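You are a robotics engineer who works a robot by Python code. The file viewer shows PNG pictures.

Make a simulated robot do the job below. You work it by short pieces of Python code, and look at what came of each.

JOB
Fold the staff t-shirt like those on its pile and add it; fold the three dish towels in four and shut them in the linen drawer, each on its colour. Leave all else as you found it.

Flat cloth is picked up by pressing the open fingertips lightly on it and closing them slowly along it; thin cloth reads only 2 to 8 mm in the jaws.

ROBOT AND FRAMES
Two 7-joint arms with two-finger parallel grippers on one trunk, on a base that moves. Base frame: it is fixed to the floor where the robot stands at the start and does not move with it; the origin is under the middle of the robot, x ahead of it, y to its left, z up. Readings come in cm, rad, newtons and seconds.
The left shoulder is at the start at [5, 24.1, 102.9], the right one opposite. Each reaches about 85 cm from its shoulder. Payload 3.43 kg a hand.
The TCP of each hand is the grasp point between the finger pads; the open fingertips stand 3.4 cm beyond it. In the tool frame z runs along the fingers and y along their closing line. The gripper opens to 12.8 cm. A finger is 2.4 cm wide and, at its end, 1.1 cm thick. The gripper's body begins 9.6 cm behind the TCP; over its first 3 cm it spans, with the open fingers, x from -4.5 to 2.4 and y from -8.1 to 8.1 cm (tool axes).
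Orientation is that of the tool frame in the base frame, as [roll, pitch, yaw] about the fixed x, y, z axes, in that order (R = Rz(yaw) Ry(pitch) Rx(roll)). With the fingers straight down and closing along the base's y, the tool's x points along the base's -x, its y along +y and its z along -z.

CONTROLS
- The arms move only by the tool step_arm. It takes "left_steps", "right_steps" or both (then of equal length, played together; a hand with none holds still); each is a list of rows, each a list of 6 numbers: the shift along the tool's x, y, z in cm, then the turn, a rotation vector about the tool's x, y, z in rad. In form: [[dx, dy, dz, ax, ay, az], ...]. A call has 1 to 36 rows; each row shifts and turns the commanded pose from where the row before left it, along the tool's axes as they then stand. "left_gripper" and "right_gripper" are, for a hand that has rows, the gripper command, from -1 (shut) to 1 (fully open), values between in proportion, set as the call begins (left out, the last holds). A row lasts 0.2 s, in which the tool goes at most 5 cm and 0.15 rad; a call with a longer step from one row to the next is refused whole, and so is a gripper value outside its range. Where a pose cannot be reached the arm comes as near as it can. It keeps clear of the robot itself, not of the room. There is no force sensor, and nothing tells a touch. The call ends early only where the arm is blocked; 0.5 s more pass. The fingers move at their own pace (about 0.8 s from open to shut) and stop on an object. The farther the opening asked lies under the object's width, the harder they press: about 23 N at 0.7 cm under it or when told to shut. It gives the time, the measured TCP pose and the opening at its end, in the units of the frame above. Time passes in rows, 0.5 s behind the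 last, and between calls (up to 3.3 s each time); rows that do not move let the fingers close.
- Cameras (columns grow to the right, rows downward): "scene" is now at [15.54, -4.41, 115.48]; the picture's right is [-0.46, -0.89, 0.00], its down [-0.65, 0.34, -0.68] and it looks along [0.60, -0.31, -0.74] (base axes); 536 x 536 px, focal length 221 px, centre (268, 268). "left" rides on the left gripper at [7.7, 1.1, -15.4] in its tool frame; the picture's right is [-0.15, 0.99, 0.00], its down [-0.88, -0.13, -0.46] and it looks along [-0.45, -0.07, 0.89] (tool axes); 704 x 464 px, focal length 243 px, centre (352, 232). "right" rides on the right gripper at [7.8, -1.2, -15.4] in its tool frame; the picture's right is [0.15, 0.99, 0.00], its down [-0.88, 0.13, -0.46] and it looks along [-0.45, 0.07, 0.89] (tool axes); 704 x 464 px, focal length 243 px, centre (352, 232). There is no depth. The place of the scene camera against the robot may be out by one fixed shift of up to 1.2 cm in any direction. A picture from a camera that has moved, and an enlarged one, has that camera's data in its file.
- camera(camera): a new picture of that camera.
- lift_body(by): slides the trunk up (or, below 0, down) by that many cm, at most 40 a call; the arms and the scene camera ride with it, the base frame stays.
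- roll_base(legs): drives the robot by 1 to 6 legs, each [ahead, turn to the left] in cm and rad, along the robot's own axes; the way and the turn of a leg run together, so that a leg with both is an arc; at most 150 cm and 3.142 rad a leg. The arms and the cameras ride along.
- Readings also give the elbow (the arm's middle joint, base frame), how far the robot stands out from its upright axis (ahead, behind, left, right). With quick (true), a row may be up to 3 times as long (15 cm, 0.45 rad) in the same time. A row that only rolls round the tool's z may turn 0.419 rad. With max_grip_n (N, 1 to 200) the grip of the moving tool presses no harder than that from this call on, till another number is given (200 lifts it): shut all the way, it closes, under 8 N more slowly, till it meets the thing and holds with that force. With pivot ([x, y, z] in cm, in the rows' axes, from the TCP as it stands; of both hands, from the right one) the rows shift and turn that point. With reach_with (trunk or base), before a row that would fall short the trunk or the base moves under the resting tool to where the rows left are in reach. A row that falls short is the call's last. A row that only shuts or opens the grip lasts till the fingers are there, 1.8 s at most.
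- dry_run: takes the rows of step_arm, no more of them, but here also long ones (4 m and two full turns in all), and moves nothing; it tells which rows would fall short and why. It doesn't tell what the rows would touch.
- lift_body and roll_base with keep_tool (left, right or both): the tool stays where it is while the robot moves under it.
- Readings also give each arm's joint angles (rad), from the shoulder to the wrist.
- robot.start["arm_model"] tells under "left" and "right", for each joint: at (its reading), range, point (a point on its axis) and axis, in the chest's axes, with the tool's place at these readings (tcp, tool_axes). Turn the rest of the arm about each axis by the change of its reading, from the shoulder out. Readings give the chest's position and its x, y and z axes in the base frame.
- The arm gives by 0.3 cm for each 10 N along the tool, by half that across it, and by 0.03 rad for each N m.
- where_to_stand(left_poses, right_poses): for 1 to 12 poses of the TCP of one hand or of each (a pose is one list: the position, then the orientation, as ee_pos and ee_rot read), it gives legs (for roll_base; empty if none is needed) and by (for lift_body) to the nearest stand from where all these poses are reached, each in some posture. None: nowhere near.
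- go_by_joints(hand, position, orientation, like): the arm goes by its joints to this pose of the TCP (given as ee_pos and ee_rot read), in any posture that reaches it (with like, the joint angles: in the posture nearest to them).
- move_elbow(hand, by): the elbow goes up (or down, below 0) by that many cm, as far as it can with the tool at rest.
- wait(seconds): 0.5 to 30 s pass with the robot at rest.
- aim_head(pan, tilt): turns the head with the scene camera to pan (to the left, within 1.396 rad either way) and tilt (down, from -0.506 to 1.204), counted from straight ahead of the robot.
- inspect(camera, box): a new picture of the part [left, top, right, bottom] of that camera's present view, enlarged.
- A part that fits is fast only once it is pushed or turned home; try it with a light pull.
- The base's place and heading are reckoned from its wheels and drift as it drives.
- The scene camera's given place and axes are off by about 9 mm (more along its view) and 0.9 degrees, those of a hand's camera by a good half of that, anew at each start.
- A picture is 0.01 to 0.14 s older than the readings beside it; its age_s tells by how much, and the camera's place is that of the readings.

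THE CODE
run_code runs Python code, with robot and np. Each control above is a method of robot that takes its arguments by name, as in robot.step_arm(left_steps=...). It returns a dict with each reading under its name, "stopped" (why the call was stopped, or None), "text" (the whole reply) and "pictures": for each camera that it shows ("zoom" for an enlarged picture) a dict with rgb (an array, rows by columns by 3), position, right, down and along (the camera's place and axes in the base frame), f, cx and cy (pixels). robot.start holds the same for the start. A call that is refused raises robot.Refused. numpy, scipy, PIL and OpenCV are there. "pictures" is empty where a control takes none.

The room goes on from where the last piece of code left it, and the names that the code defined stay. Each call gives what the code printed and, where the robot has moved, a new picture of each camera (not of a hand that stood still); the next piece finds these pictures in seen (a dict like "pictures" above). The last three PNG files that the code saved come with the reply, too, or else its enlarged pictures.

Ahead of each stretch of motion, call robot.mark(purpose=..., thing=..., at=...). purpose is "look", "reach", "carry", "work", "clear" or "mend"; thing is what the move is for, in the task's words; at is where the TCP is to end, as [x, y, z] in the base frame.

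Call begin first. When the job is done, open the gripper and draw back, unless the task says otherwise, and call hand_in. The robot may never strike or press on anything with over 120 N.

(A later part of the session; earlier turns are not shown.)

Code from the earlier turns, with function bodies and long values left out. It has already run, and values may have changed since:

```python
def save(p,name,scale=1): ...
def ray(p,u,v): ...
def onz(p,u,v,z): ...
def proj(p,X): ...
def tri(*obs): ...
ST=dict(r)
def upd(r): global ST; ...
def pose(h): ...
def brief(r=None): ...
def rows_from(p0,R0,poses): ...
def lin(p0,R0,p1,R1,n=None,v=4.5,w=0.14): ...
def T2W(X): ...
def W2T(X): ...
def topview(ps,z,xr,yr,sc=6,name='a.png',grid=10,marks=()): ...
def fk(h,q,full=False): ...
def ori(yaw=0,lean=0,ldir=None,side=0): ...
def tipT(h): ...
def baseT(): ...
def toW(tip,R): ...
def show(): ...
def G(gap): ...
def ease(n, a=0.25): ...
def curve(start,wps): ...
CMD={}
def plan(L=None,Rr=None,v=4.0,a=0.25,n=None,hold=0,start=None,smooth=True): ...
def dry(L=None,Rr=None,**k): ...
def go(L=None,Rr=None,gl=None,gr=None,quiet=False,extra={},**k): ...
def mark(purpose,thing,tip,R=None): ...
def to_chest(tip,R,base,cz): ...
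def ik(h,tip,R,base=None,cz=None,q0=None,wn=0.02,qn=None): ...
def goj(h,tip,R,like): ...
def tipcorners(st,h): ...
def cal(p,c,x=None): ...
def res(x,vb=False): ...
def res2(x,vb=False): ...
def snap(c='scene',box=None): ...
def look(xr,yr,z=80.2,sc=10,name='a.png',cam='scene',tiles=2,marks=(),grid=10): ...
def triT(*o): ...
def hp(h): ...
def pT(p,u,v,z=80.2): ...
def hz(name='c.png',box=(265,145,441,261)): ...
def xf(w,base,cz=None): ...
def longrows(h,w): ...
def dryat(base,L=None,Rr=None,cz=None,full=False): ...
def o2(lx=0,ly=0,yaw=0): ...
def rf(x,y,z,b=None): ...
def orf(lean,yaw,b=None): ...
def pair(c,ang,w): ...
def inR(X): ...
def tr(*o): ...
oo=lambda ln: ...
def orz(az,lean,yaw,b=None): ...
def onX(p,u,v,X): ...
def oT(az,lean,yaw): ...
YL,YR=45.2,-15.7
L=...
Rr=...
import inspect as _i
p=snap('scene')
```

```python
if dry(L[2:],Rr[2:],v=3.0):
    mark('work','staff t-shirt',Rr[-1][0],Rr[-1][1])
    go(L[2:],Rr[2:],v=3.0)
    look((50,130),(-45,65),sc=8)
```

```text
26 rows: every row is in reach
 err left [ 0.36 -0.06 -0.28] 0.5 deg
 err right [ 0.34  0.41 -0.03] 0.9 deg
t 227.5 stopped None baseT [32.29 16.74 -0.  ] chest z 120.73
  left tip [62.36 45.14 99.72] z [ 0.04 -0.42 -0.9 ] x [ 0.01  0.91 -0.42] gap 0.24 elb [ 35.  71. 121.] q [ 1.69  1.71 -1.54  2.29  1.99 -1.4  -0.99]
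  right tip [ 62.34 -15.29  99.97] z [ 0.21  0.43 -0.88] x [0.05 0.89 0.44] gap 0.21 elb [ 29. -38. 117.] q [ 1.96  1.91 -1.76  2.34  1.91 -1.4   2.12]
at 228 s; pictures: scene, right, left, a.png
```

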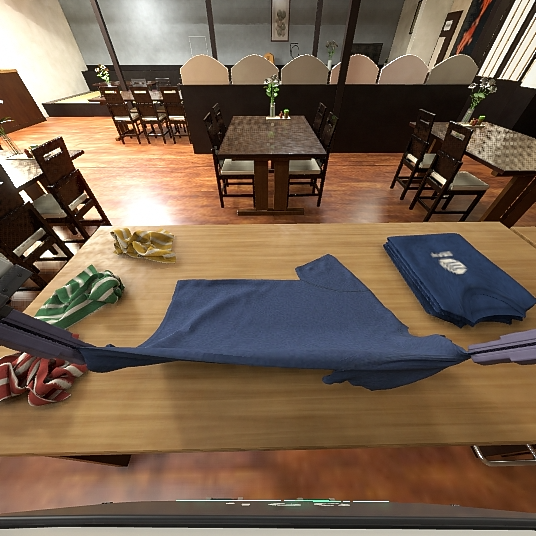

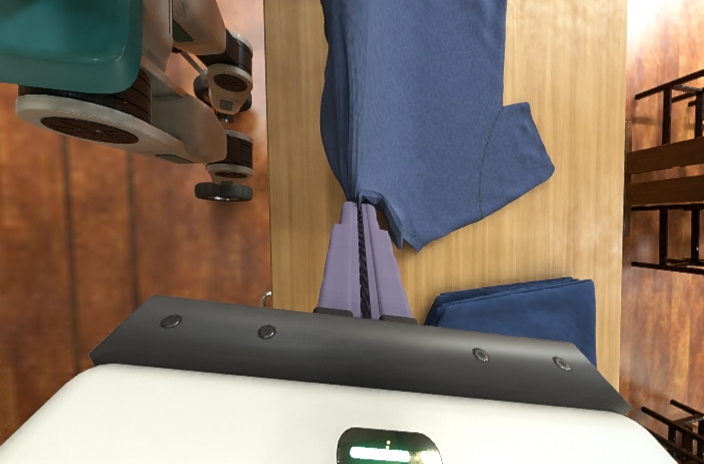

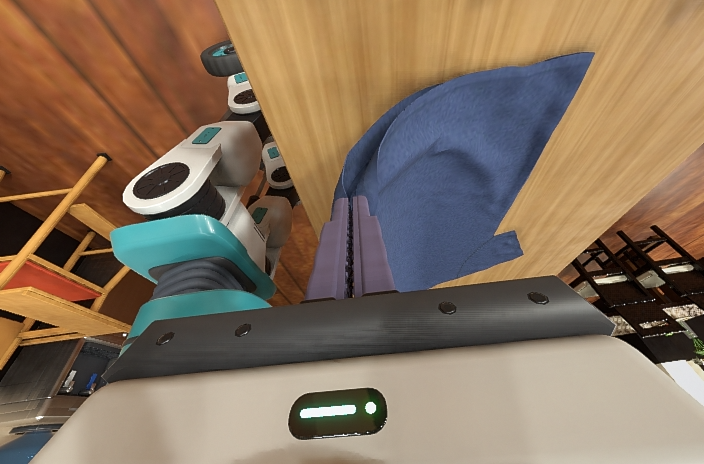

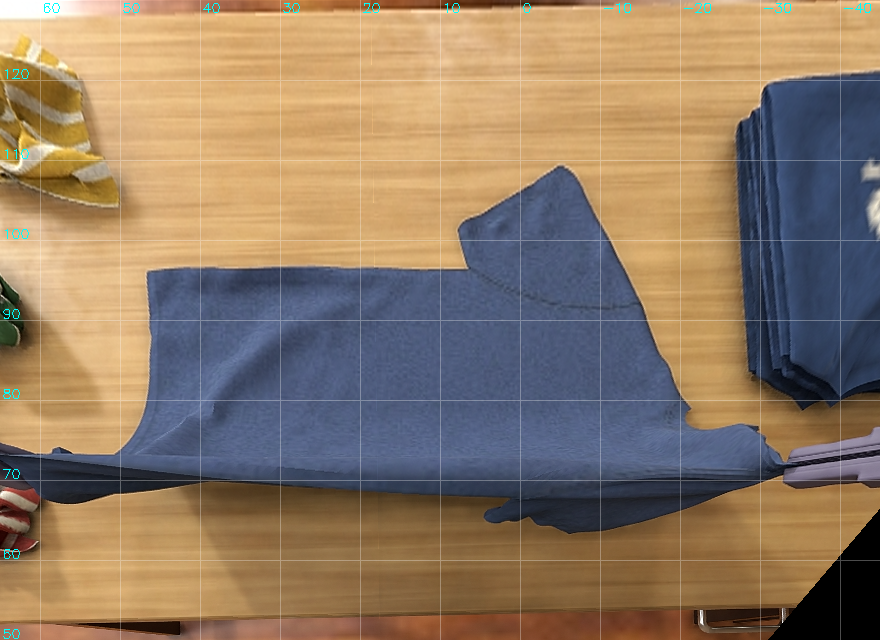

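```python
zs=snap('scene',(300,290,480,470));save(zs,'a.png',1.4)
zr=snap('right',(270,0,450,240));save(zr,'b.png',1.2)
zl=snap('left',(280,60,520,260));save(zl,'c.png',1.2)
print(zs['rgb'].shape,zr['rgb'].shape,zl['rgb'].shape, W2T(zs['position']),W2T(zr['position']),W2T(zl['position']))
```

```text
(536, 536, 3) (464, 704, 3) (464, 704, 3) [ 47.85  16.88 134.15] [ 57.36 -16.53 119.  ] [ 62.35  59.65 113.74]
at 228 s; pictures: a.png, b.png, c.png
```

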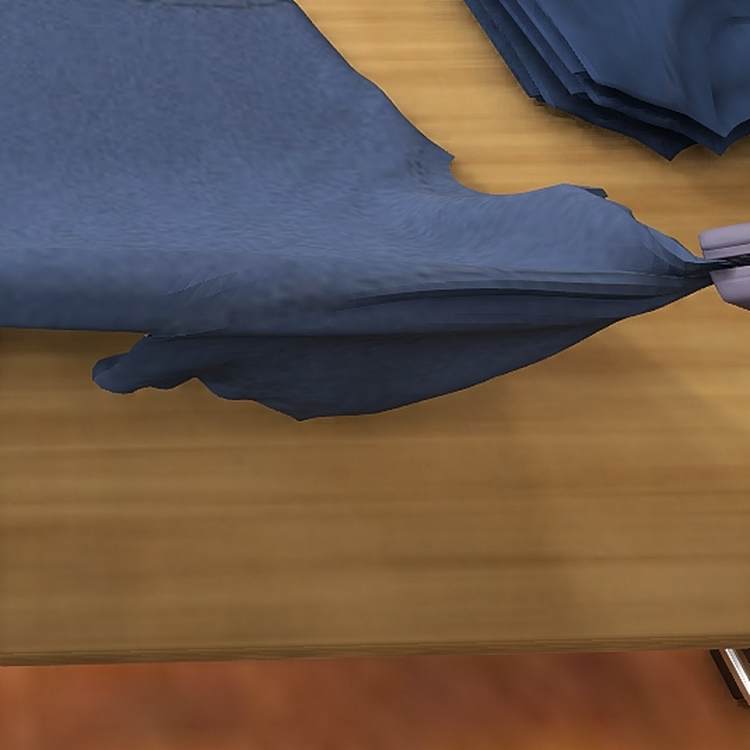

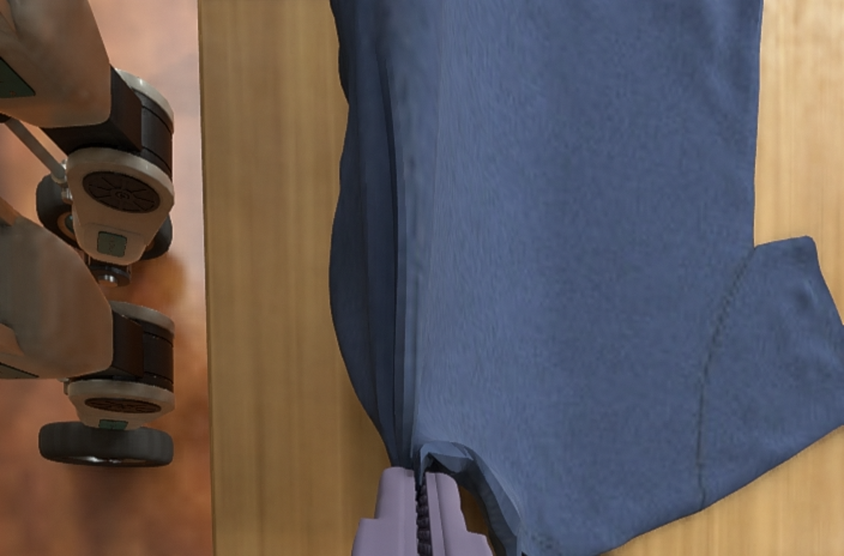

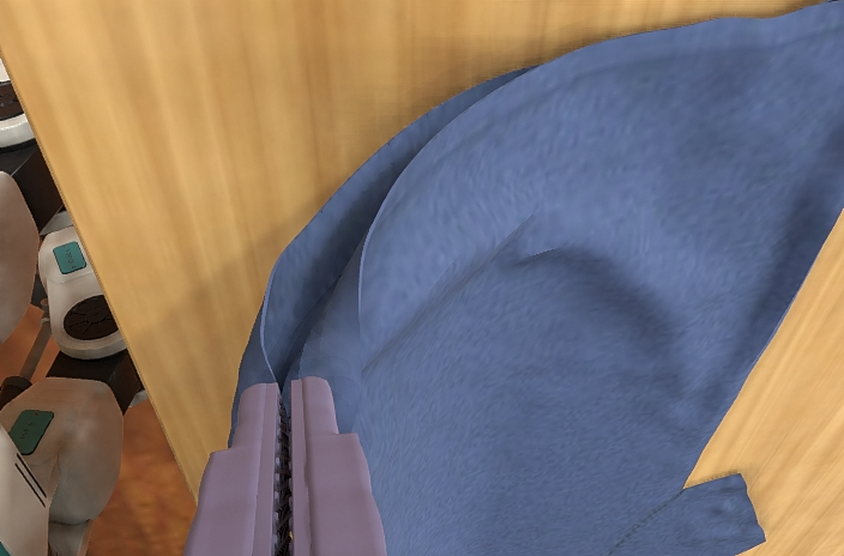

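```python
print(triT((zs,300/1.4,420/1.4),(zr,347/1.2,110/1.2)))
print(triT((zs,300/1.4,420/1.4),(zr,338/1.2,185/1.2)))
for X_ in (59,60,61,62,63): 
    P_=onX(zs,300/1.4,420/1.4,X_);print(P_,proj(zr,T2W(P_))*1.2, onX(zs,95/1.4,378/1.4,X_))
L=[([58,45.2,95.5],o2(-5,-22,-90)),([59,45.2,91],o2(-15,-20,-90)),([62.5,45.2,87],o2(-25,-18,-90)),([65,45.2,84],o2(-32,-15,-90))]
Rr=[([58.5,-15.4,95.5],o2(0,24,-92)),([62,-15.4,91],o2(-8,22,-90)),([68,-15.4,85.5],o2(-12,18,-90)),([72,-15.4,81.6],o2(-15,15,-90))]
print(L[0][1].apply(np.eye(3)).round(2),Rr[0][1].apply(np.eye(3)).round(2))
dry(L,Rr,v=2.0)
```

```text
(array([59.77,  0.34, 95.24]), [0.71, 0.71])
(array([60.17, -0.92, 92.31]), [0.28, 0.28])
[59.    0.37 95.39] [311.34 105.36] [59.    9.01 99.95]
[60.   -1.11 91.92] [327.6  194.27] [60.    8.3  96.88]
[61.   -2.59 88.44] [339.93 261.66] [61.    7.59 93.81]
[62.   -4.07 84.97] [349.59 314.5 ] [62.    6.89 90.74]
[63.   -5.55 81.49] [357.37 357.03] [63.    6.18 87.68]
[[-0.    0.93 -0.37]
 [ 1.   -0.03 -0.08]
 [-0.09 -0.37 -0.92]] [[ 0.03  0.91  0.41]
 [ 1.   -0.03 -0.01]
 [ 0.    0.41 -0.91]]
15 rows: every row is in reach
at 228 s; pictures: scene
```

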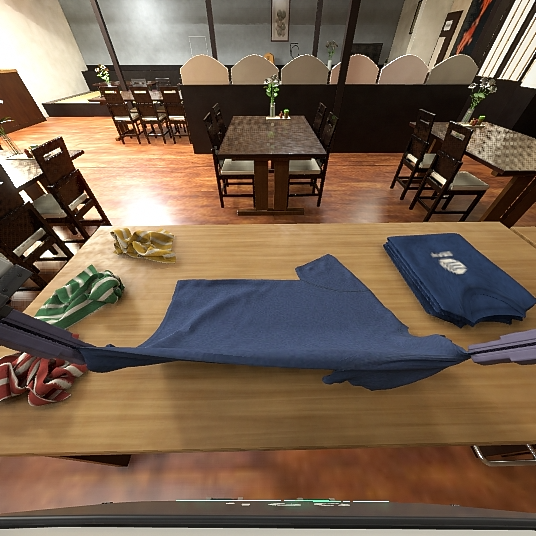

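```python
mark('work','staff t-shirt',Rr[-1][0],Rr[-1][1])
go(L,Rr,v=2.0)
look((50,115),(-32,55),sc=10)
```

```text
err left [-0.19 -0.06 -0.06] 0.4 deg
 err right [-0.16 -0.01  0.04] 0.4 deg
t 231.4 stopped None baseT [32.29 16.74 -0.  ] chest z 120.96
  left tip [64.81 45.14 83.94] z [-0.53 -0.22 -0.82] x [-0.    0.97 -0.26] gap 0.24 elb [ 56.  66. 118.] q [ 1.45  1.   -1.87  1.58  2.   -1.53 -1.14]
  right tip [ 71.84 -15.41  81.64] z [-0.26  0.25 -0.93] x [-0.    0.97  0.26] gap 0.21 elb [ 55. -34. 120.] q [ 1.57  1.03 -2.02  1.54  1.95 -1.26  1.9 ]
at 231 s; pictures: scene, right, left, a.png
```

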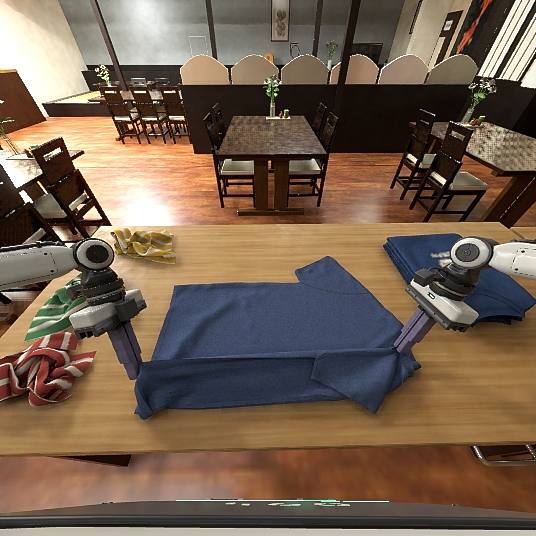

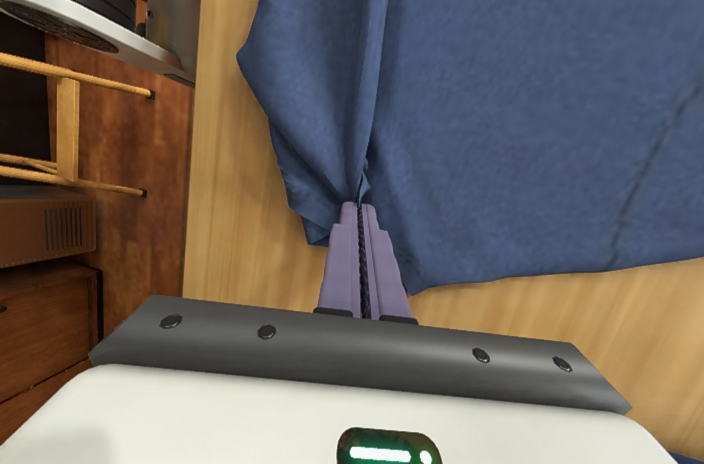

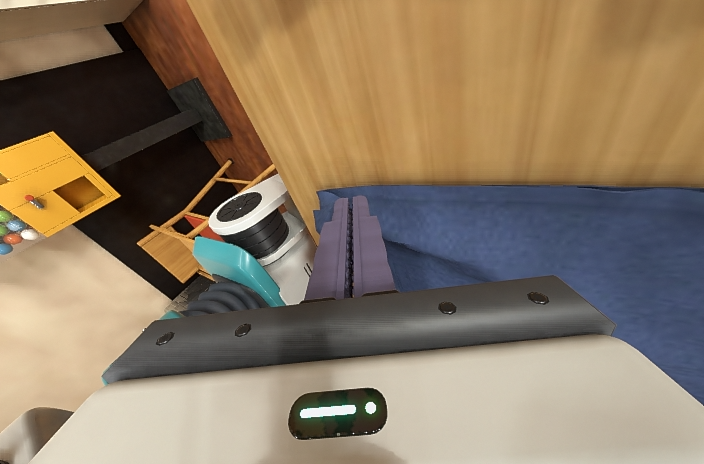

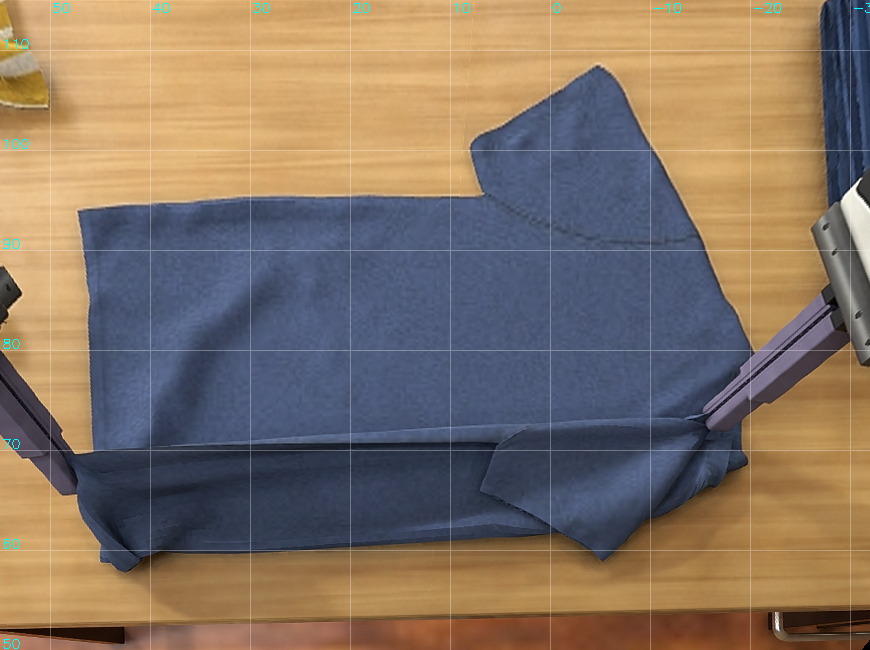

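```python
oS=o2(-15,0,0)
Rr=[([72.6,-15.9,85],o2(-15,13,-85)),([67,-10.5,88],o2(-15,6,-45)),([61,-5.2,85.5],oS)]
print(dryat((32.3,16.7,0),None,Rr+[([60.3,-5.2,80.3],oS),([57.5,-5.2,92],o2(-25,0,0)),([58,-5.2,101],o2(-30,0,0)),([70,-5.2,99],o2(-35,0,0)),([80,-5.2,83],o2(-30,0,0))]))
mark('reach','staff t-shirt sleeve',Rr[-1][0],oS)
go(None,[(CMD['right'][0]+[0.05,0,0.1],CMD['right'][1])],gr=2.6,n=1,hold=1,start=CMD,quiet=True)
go(None,Rr[:1],n=2,a=0,start=CMD,quiet=True)
go(None,Rr[1:],gr=7,v=3.5,start=CMD)
zr=snap('right',(230,100,490,300));save(zr,'b.png',1.2)
look((50,90),(-28,20),sc=16)
```

```text
every row is in reach
 err right [-0.36 -0.18 -0.07] 0.5 deg
t 236.3 stopped None baseT [32.29 16.74 -0.  ] chest z 120.85
  left tip [64.69 45.24 83.92] z [-0.53 -0.22 -0.82] x [ 0.    0.97 -0.26] gap 0.24 elb [ 56.  65. 118.] q [ 1.46  0.99 -1.89  1.59  2.01 -1.53 -1.15]
  right tip [60.64 -5.38 85.43] z [-0.26 -0.01 -0.97] x [-0.97 -0.    0.26] gap 7.01 elb [ 57. -31. 122.] q [ 1.67  0.92 -2.02  2.17  1.66 -1.33  1.18]
at 236 s; pictures: scene, right, b.png, a.png
```

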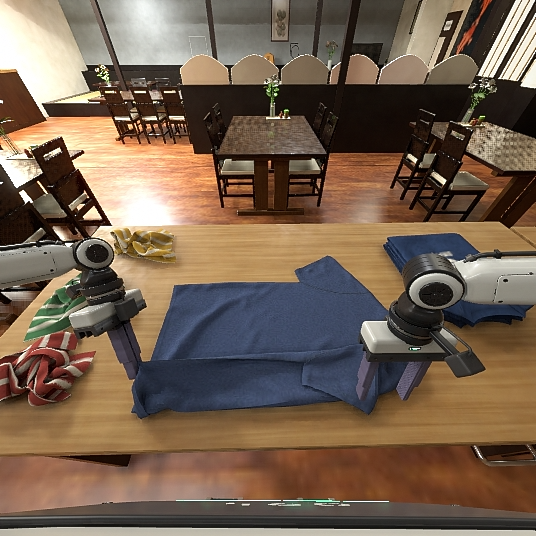

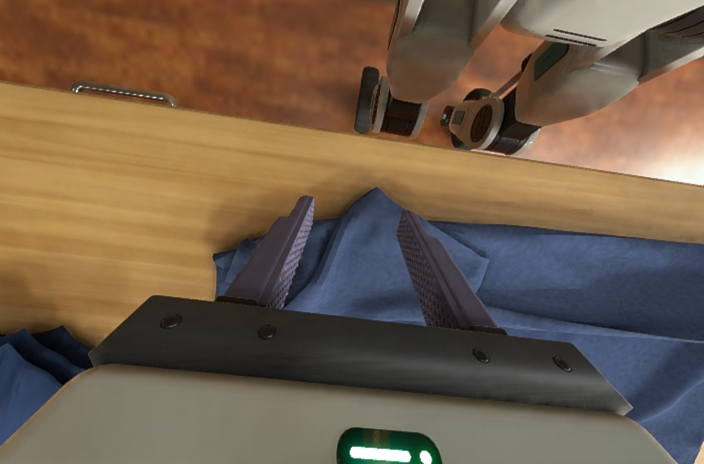

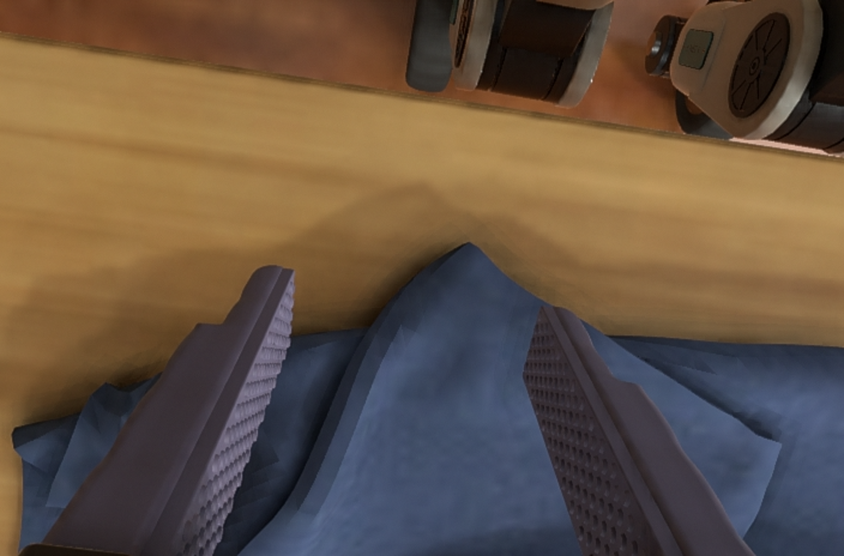

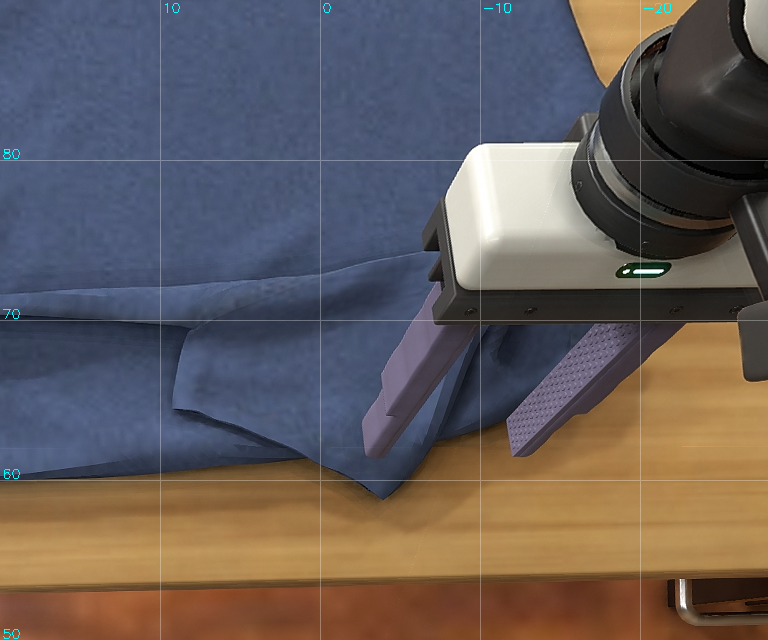

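```python
zs=snap('scene',(320,350,420,450));save(zs,'a.png',1.4)
print(triT((zs,*proj(zs,T2W([58.8,-4,80.2]))),(zr,470/1.2,243/1.2)))
for uv in [(470,243),(368,328),(610,337),(543,303),(780,441),(15,430),(420,270)]:
    print(uv,pT(zr,uv[0]/1.2,uv[1]/1.2,80.3),pT(zr,uv[0]/1.2,uv[1]/1.2,81.5))
```

```text
(array([58.55, -3.46, 81.56]), [0.02, 0.02])
(470, 243) [58.58 -3.29 80.3 ] [58.57 -3.45 81.5 ]
(368, 328) [62.19 -6.48 80.3 ] [62.01 -6.49 81.5 ]
(610, 337) [61.19  2.52 80.3 ] [61.05  2.07 81.5 ]
(543, 303) [60.31 -0.23 80.3 ] [60.22 -0.55 81.5 ]
(780, 441) [64.22 10.05 80.3 ] [63.94  9.24 81.5 ]
(15, 430) [ 67.96 -18.98  80.3 ] [ 67.5  -18.38  81.5 ]
(420, 270) [59.81 -4.92 80.3 ] [59.74 -5.01 81.5 ]
at 236 s; pictures: a.png
```

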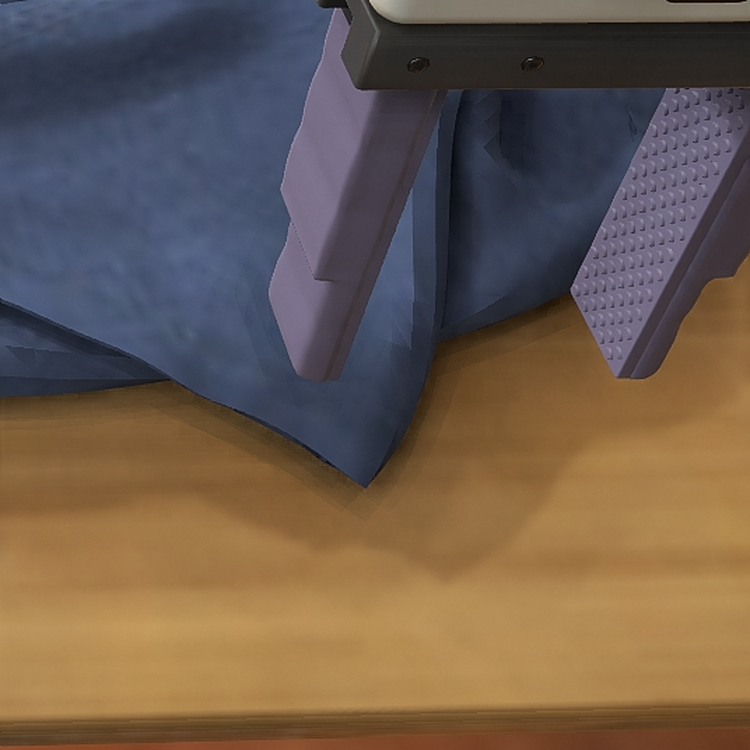

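```python
mark('reach','staff t-shirt sleeve',[59.9,-3.1,80.2],oS)
go(None,[([60.1,-3.3,83],oS),([59.9,-3.1,80.15],oS)],v=1.8,start=CMD,quiet=True)
print(tipT('right')[0])
go(None,[([59.9,-3.1,80.2],oS)],gr=0,n=1,hold=7,start=CMD,quiet=True)
print(ST['right_finger_gap'])
mark('work','staff t-shirt sleeve',[59.5,-3.3,86],oS)
go(None,[([59.5,-3.3,86],o2(-18,0,0))],v=2,start=CMD)
zr=snap('right',(230,100,490,300));save(zr,'b.png',1.2)
```

```text
err right [-0.31 -0.28  0.37] 0.9 deg
[59.59 -3.38 80.52]
0.47
 err right [-0.33 -0.19 -0.  ] 0.7 deg
t 242.6 stopped None baseT [32.29 16.74 -0.  ] chest z 120.67
  left tip [64.7  45.26 83.92] z [-0.53 -0.22 -0.82] x [ 0.    0.97 -0.26] gap 0.24 elb [ 56.  65. 118.] q [ 1.46  1.   -1.89  1.59  2.01 -1.53 -1.15]
  right tip [59.17 -3.49 86.  ] z [-0.31 -0.01 -0.95] x [-0.95 -0.01  0.31] gap 0.43 elb [ 59. -30. 122.] q [ 1.65  0.86 -1.99  2.17  1.72 -1.35  1.23]
at 243 s; pictures: scene, right, b.png
```

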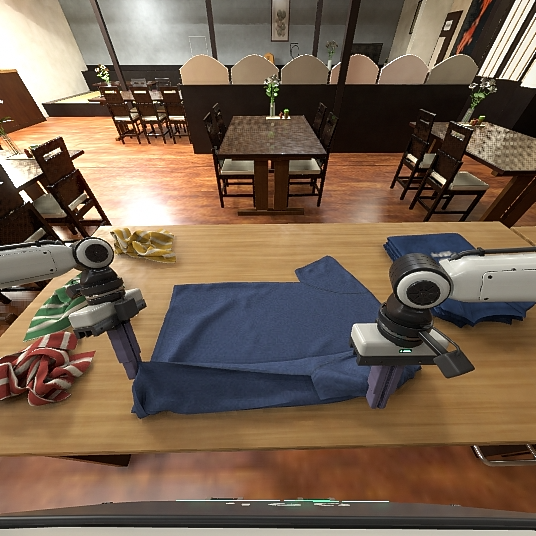

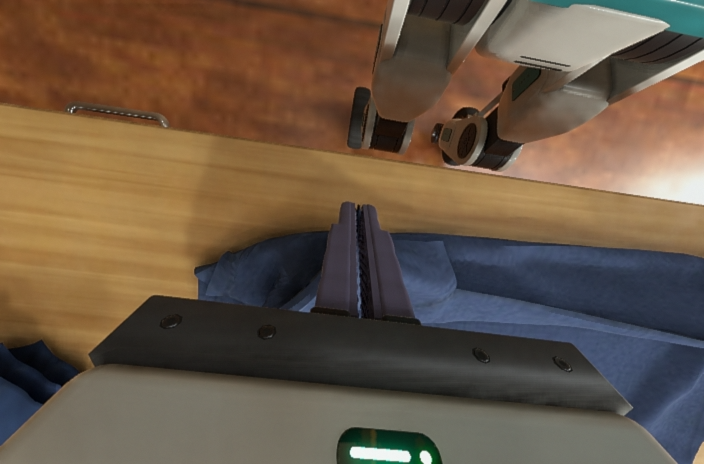

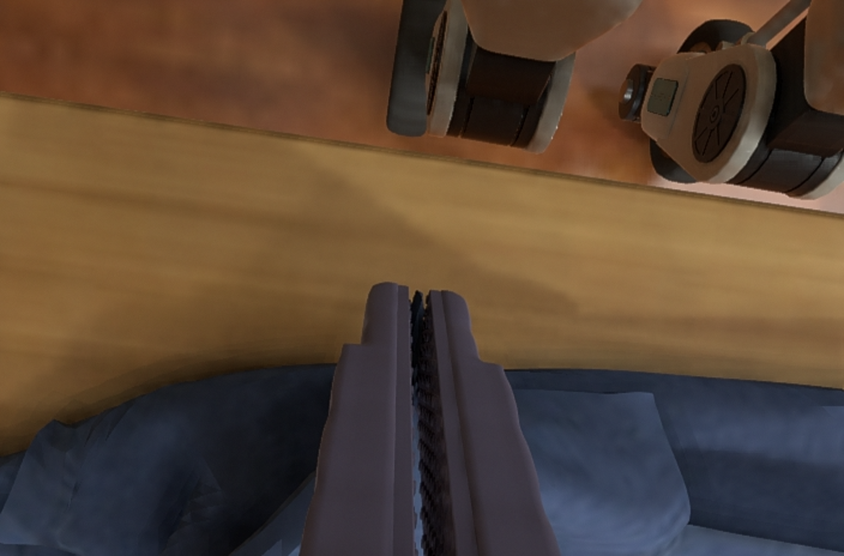

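```python
L=[([61,45.2,86.5],o2(-25,-15,-90)),([57.5,45.2,87.5],o2(-15,-15,-90)),([59,45.2,87.3],o2(-22,-15,-90)),([61.5,45.2,85.3],o2(-30,-15,-90)),([62.6,45.2,83.2],o2(-36,-15,-90))]
Rr=[([58,-3.8,94],o2(-25,0,0)),([54.5,-4.3,100.5],o2(-30,0,0)),([63,-4.5,100],o2(-32,0,0)),([72,-4.5,93.5],o2(-33,0,0)),([76.8,-4.5,84.5],o2(-33,0,0))]
if dry(L,Rr,v=3.0,start=CMD):
    mark('work','staff t-shirt',Rr[-1][0],Rr[-1][1])
    go(L,Rr,v=3.0,start=CMD)
    look((50,115),(-32,55),sc=10)
```

```text
18 rows: every row is in reach
 err left [-0.2  -0.08 -0.11] 0.1 deg
 err right [-0.31 -0.1  -0.11] 0.5 deg
t 247.6 stopped None baseT [32.29 16.74 -0.  ] chest z 120.71
  left tip [62.4  45.12 83.09] z [-0.59 -0.21 -0.78] x [-0.    0.97 -0.26] gap 0.24 elb [ 55.  65. 117.] q [ 1.43  0.99 -1.9   1.6   2.02 -1.54 -1.14]
  right tip [76.49 -4.6  84.39] z [-0.55 -0.01 -0.84] x [-0.84 -0.    0.55] gap 0.44 elb [ 66. -18. 117.] q [ 1.48  0.38 -1.92  0.96  2.02 -1.71  0.52]
at 248 s; pictures: scene, right, left, a.png
```

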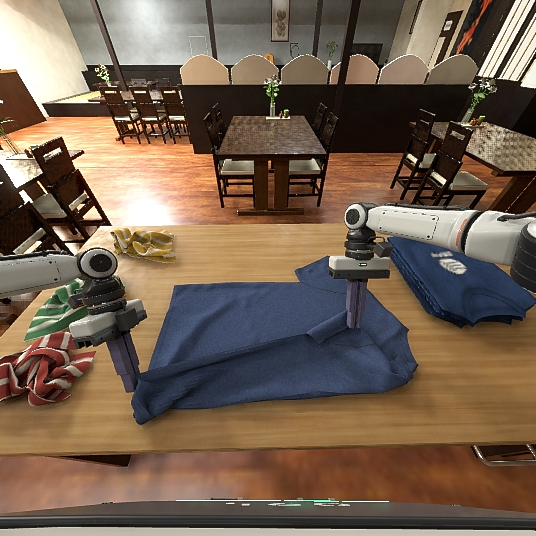

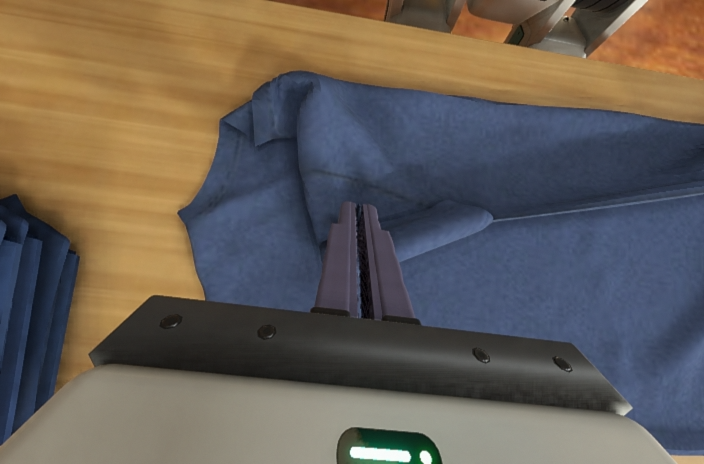

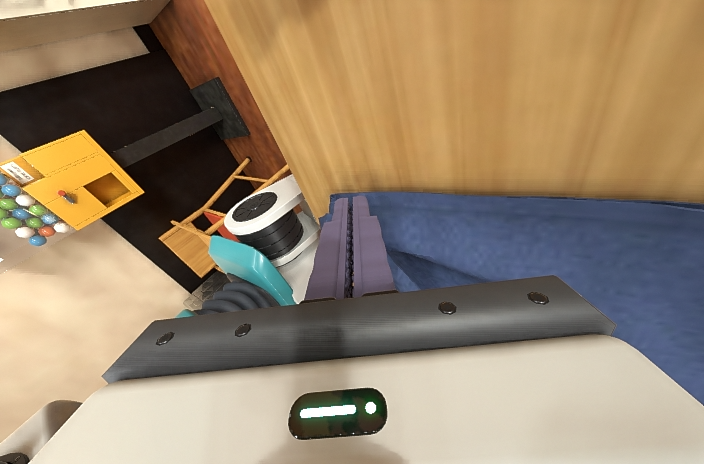

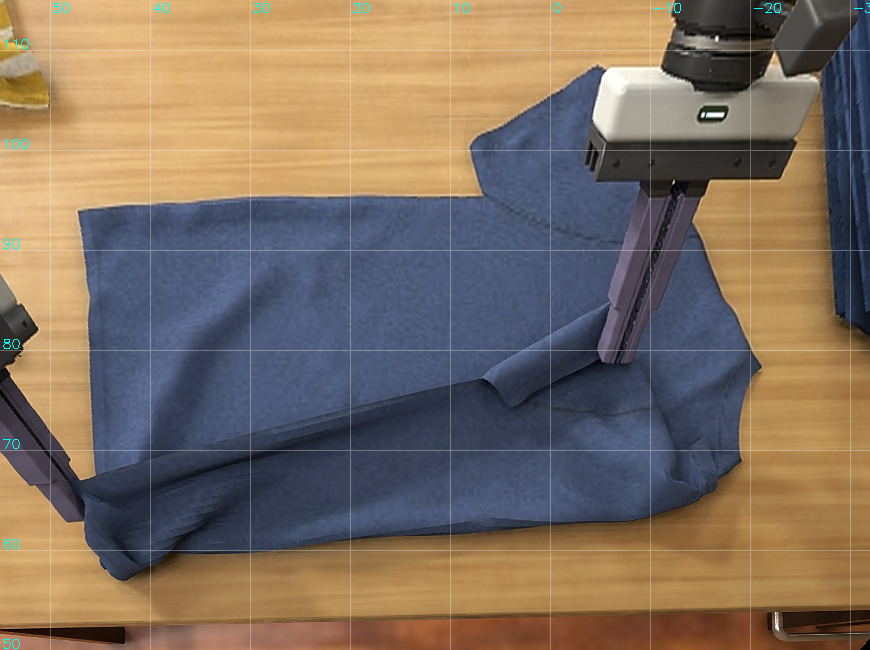

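```python
L=[([62,45.2,87],o2(-28,-15,-90)),([59,45.2,91],o2(-15,-15,-90)),([56,45.2,89.3],o2(-5,-15,-90)),([53.8,45.2,86.5],o2(0,-15,-90))]
Rr=[([73,-4.6,97],o2(-28,0,0)),([61,-5,108.5],o2(-25,0,0)),([54,-5,104.5],o2(-25,0,0)),([50.5,-5,99.5],o2(-25,0,0))]
if dry(L,Rr,v=3.0,start=CMD):
    mark('mend','staff t-shirt',Rr[-1][0],Rr[-1][1])
    go(L,Rr,v=3.0,start=CMD)
    look((45,115),(-32,55),sc=10)
```

```text
17 rows: left hand would fall short: row 16 (row 16: joint 4 at its end (1 is at the shoulder); short by 0.9 cm and 0.017 rad; the last pose is in reach with the trunk moved by -20.0 cm; with reach_with the robot looks for a place from which the rows are in reach)
at 248 s; pictures: scene
```

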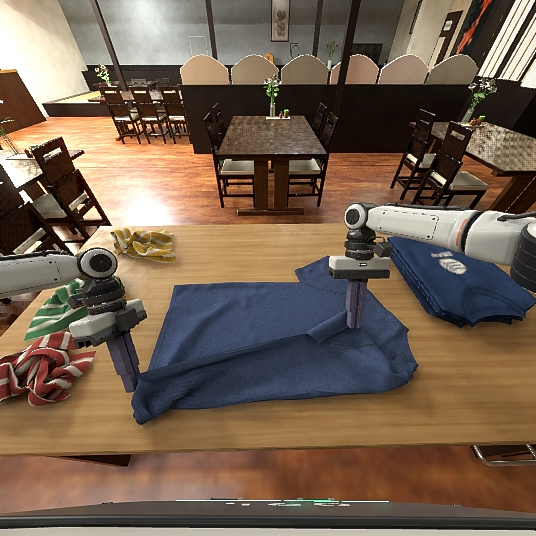

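```python
L=[([62,45.2,87],o2(-30,-17,-90)),([59,45.2,91],o2(-22,-20,-90)),([56,45.2,89.3],o2(-18,-22,-90)),([53.8,45.2,86.5],o2(-15,-22,-90))]
if dry(L,Rr,v=3.0,start=CMD):
    mark('mend','staff t-shirt',Rr[-1][0],Rr[-1][1])
    go(L,Rr,v=3.0,start=CMD)
    look((45,115),(-32,55),sc=10)
```

```text
17 rows: every row is in reach
 err left [-0.13 -0.08 -0.09] 0.4 deg
 err right [-0.21 -0.25 -0.03] 0.4 deg
t 251.9 stopped None baseT [32.29 16.74 -0.  ] chest z 120.73
  left tip [53.67 45.12 86.41] z [-0.26 -0.36 -0.89] x [ 0.01  0.93 -0.38] gap 0.24 elb [ 37.  72. 120.] q [ 1.49  1.63 -1.9   2.28  1.79 -1.27 -1.08]
  right tip [50.29 -5.25 99.47] z [-0.42 -0.01 -0.91] x [-0.91 -0.    0.42] gap 0.43 elb [ 53. -34. 127.] q [ 1.94  1.05 -1.83  2.43  2.16 -1.59  1.32]
at 252 s; pictures: scene, right, left, a.png
```

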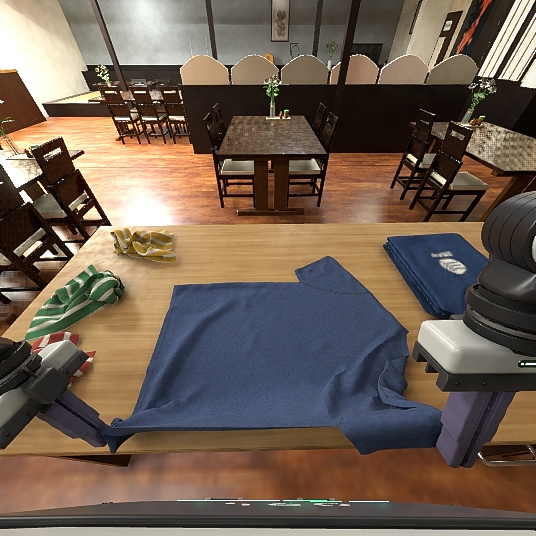

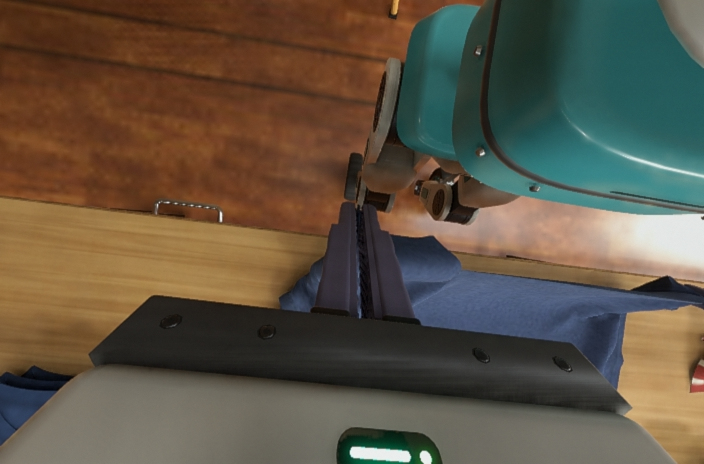

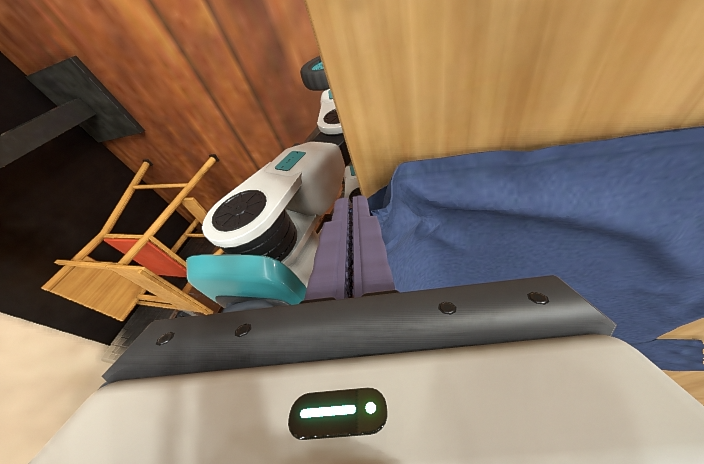

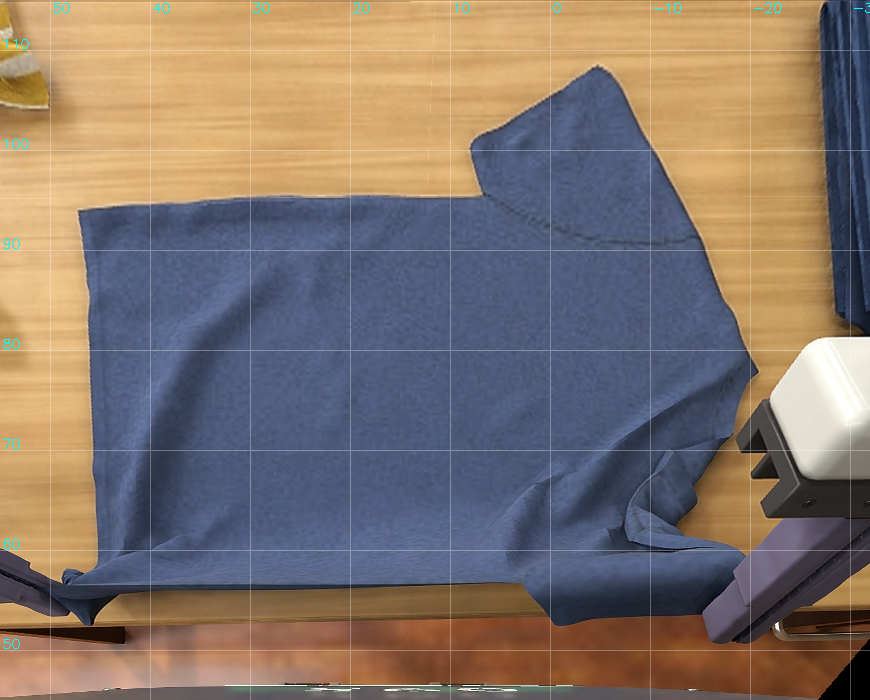

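```python
zs=snap('scene',(310,315,460,465));save(zs,'a.png',1.6)
zr=snap('right',(250,180,490,340));save(zr,'b.png',1.2)
zl=snap('scene',(70,370,170,470));save(zl,'c.png',1.2)
```

```text
at 252 s; pictures: a.png, b.png, c.png
```

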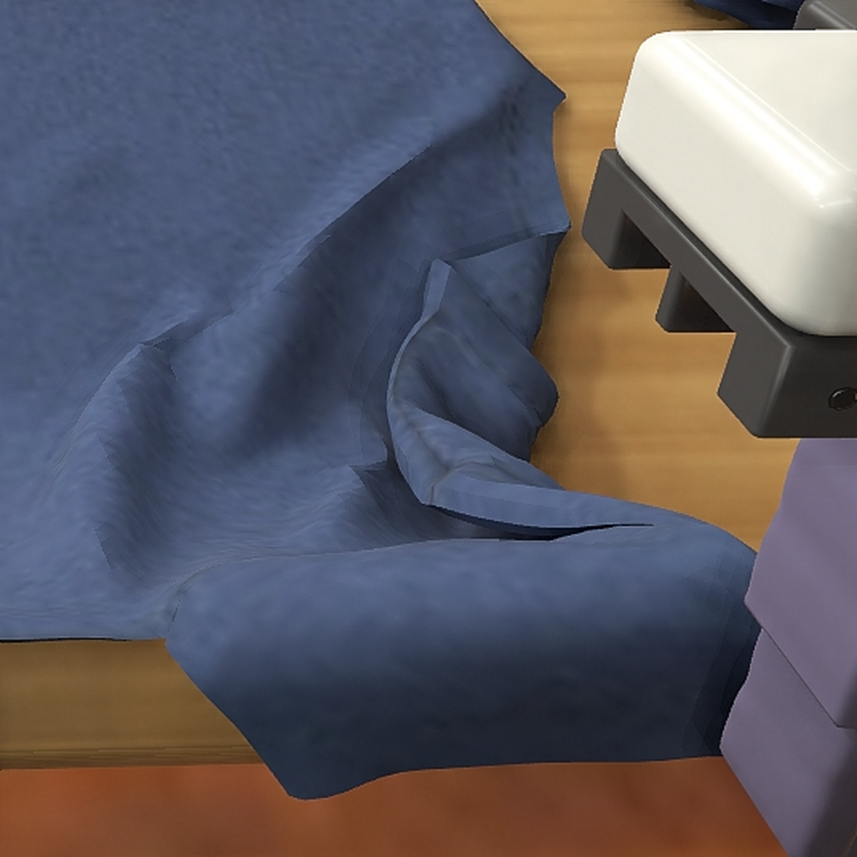

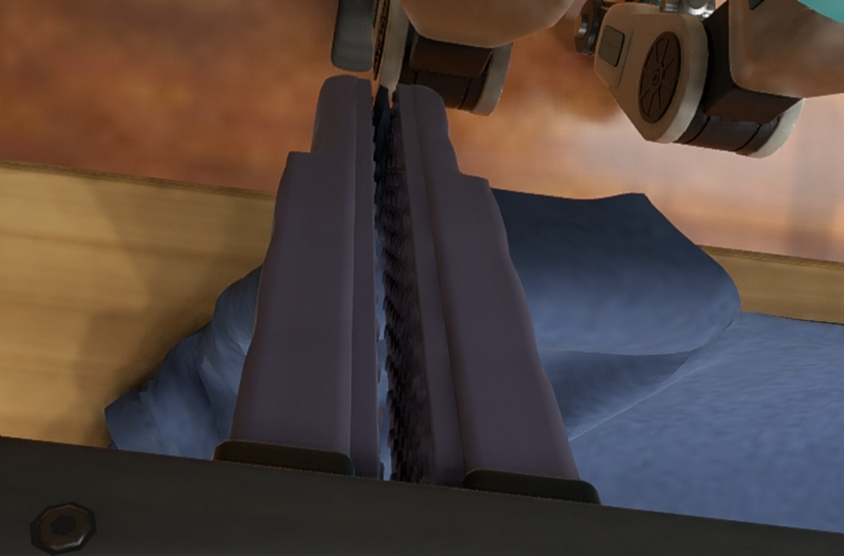

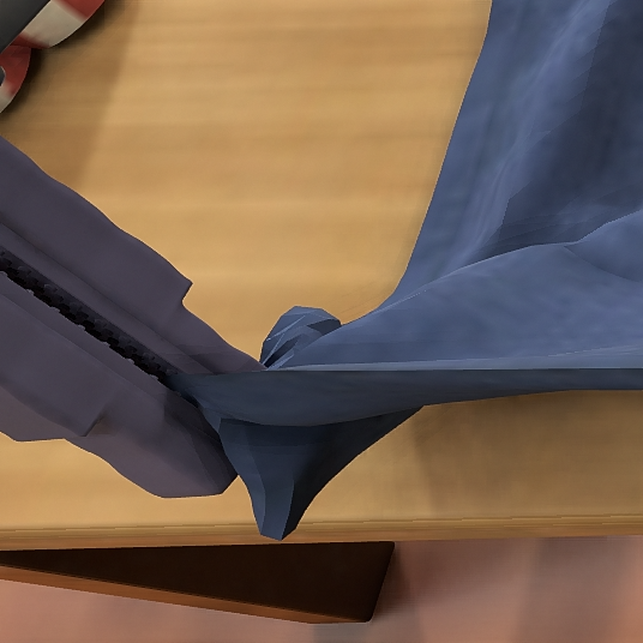

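```python
L=[([56,45.2,87.8],o2(-20,-20,-90)),([58.5,45.2,87.3],o2(-25,-18,-90)),([60.8,45.2,85.8],o2(-30,-16,-90)),([62.2,45.2,84],o2(-33,-15,-90)),([62.8,45.2,82.4],o2(-36,-15,-90))]
Rr=[([57,-5.8,101],o2(-28,0,0)),([65,-6.2,99.3],o2(-30,0,0)),([71.5,-6.2,94.5],o2(-32,0,0)),([75.3,-6,88],o2(-33,0,0)),([76.5,-6,82.5],o2(-33,0,0))]
if dry(L,Rr,v=2.8,start=CMD):
    mark('work','staff t-shirt',Rr[-1][0],Rr[-1][1])
    go(L,Rr,v=2.8,start=CMD)
    look((48,115),(-32,55),sc=10)
    zr=snap('right',(130,20,530,284));save(zr,'b.png',1.3)
```

```text
15 rows: every row is in reach
 err left [-0.14  0.08  0.14] 0.1 deg
 err right [-0.41 -0.08 -0.03] 0.5 deg
t 255.5 stopped None baseT [32.29 16.74 -0.  ] chest z 120.54
  left tip [62.66 45.28 82.54] z [-0.59 -0.21 -0.78] x [-0.    0.97 -0.26] gap 0.24 elb [ 56.  65. 117.] q [ 1.44  0.98 -1.93  1.58  2.03 -1.52 -1.16]
  right tip [76.09 -6.08 82.47] z [-0.55 -0.01 -0.84] x [-0.84 -0.01  0.55] gap 0.44 elb [ 66. -18. 116.] q [ 1.46  0.4  -1.94  0.95  2.01 -1.68  0.48]
at 255 s; pictures: scene, right, left, a.png, b.png
```

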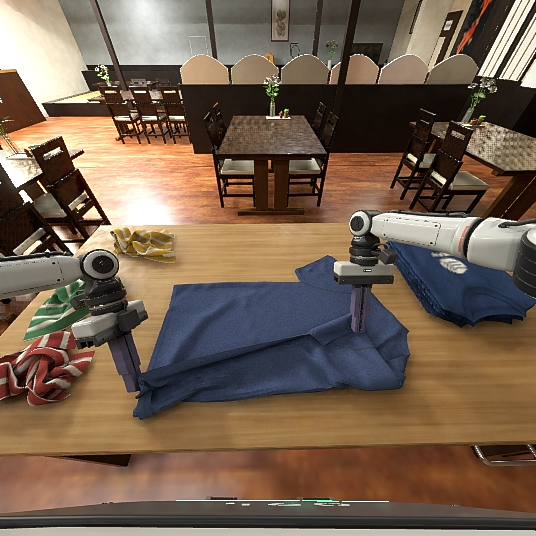

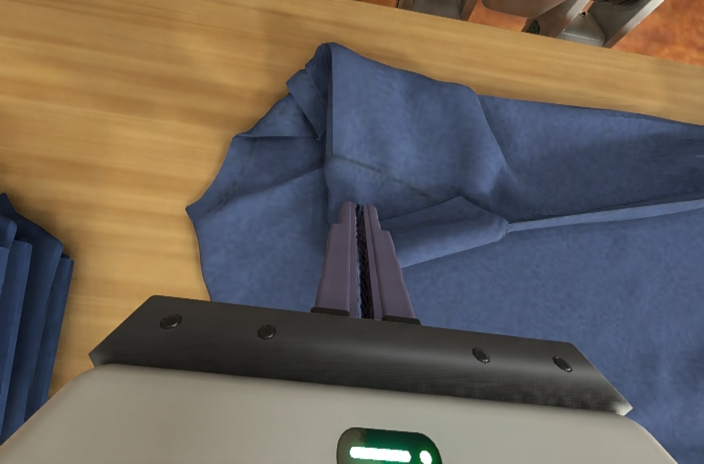

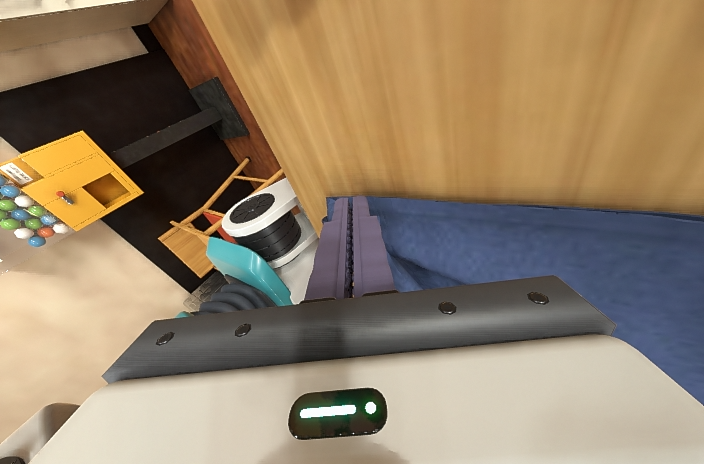

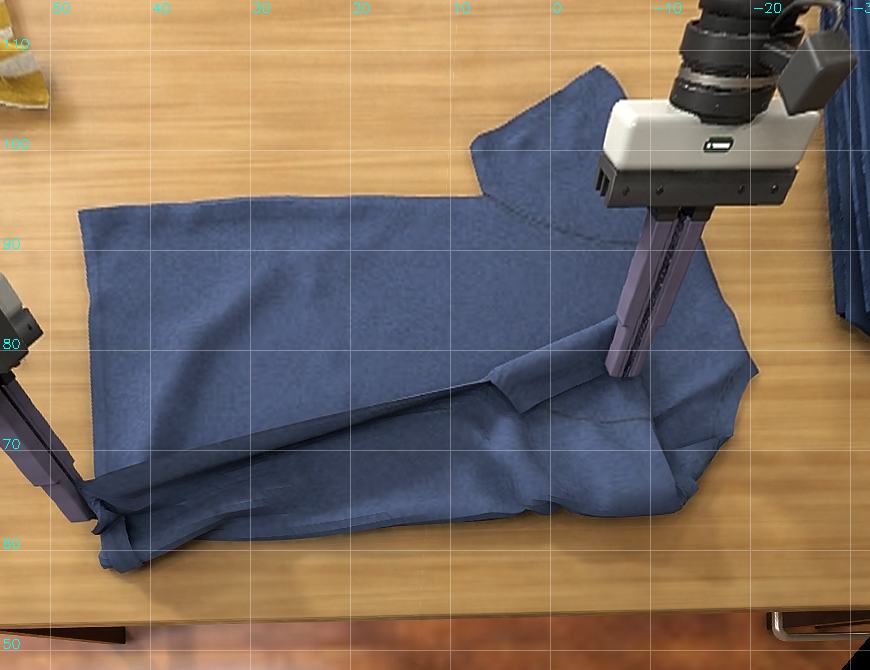

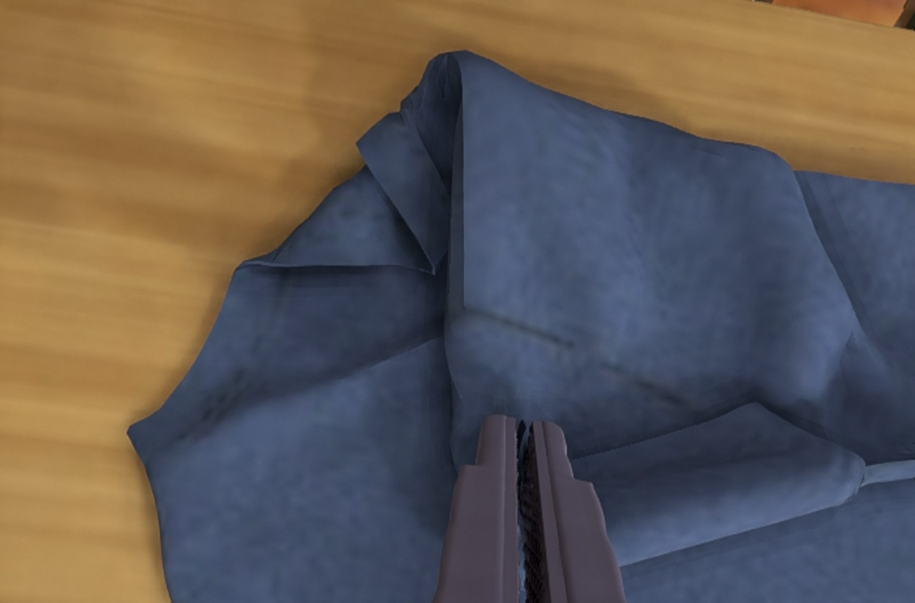

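```python
zs=snap('scene',(310,300,430,420))
sp=triT((zs,*proj(zs,T2W([73.1,-10.2,80.2]))),(zr,465/1.3,310/1.3));print(sp)
oS=o2(-8,12,-90)
Rr=[([76,-6.3,86],o2(-30,0,-5)),([73.5,-8.5,89],o2(-20,6,-45)),([71.5,-8.7,87.5],oS)]
mark('mend','staff t-shirt shoulder',Rr[-1][0],oS)
go(None,[(CMD['right'][0]+[0,0,0.1],CMD['right'][1])],gr=4.5,n=1,hold=1,start=CMD,quiet=True)
go(None,Rr,v=3.5,start=CMD)
zr=snap('right',(200,40,520,300));save(zr,'b.png',1.2)
look((50,95),(-28,20),sc=16)
```

```text
(array([71.99, -8.8 , 82.67]), [0.16, 0.16])
 err right [-0.28 -0.06 -0.16] 0.5 deg
t 260.2 stopped None baseT [32.29 16.74 -0.  ] chest z 120.6
  left tip [62.68 45.28 82.53] z [-0.59 -0.21 -0.78] x [-0.    0.97 -0.26] gap 0.24 elb [ 56.  65. 117.] q [ 1.43  0.98 -1.93  1.58  2.03 -1.52 -1.17]
  right tip [71.22 -8.76 87.34] z [-0.14  0.2  -0.97] x [-0.01  0.98  0.2 ] gap 4.46 elb [ 54. -33. 124.] q [ 1.8   1.03 -2.1   1.89  1.85 -1.19  2.28]
at 260 s; pictures: scene, right, b.png, a.png
```

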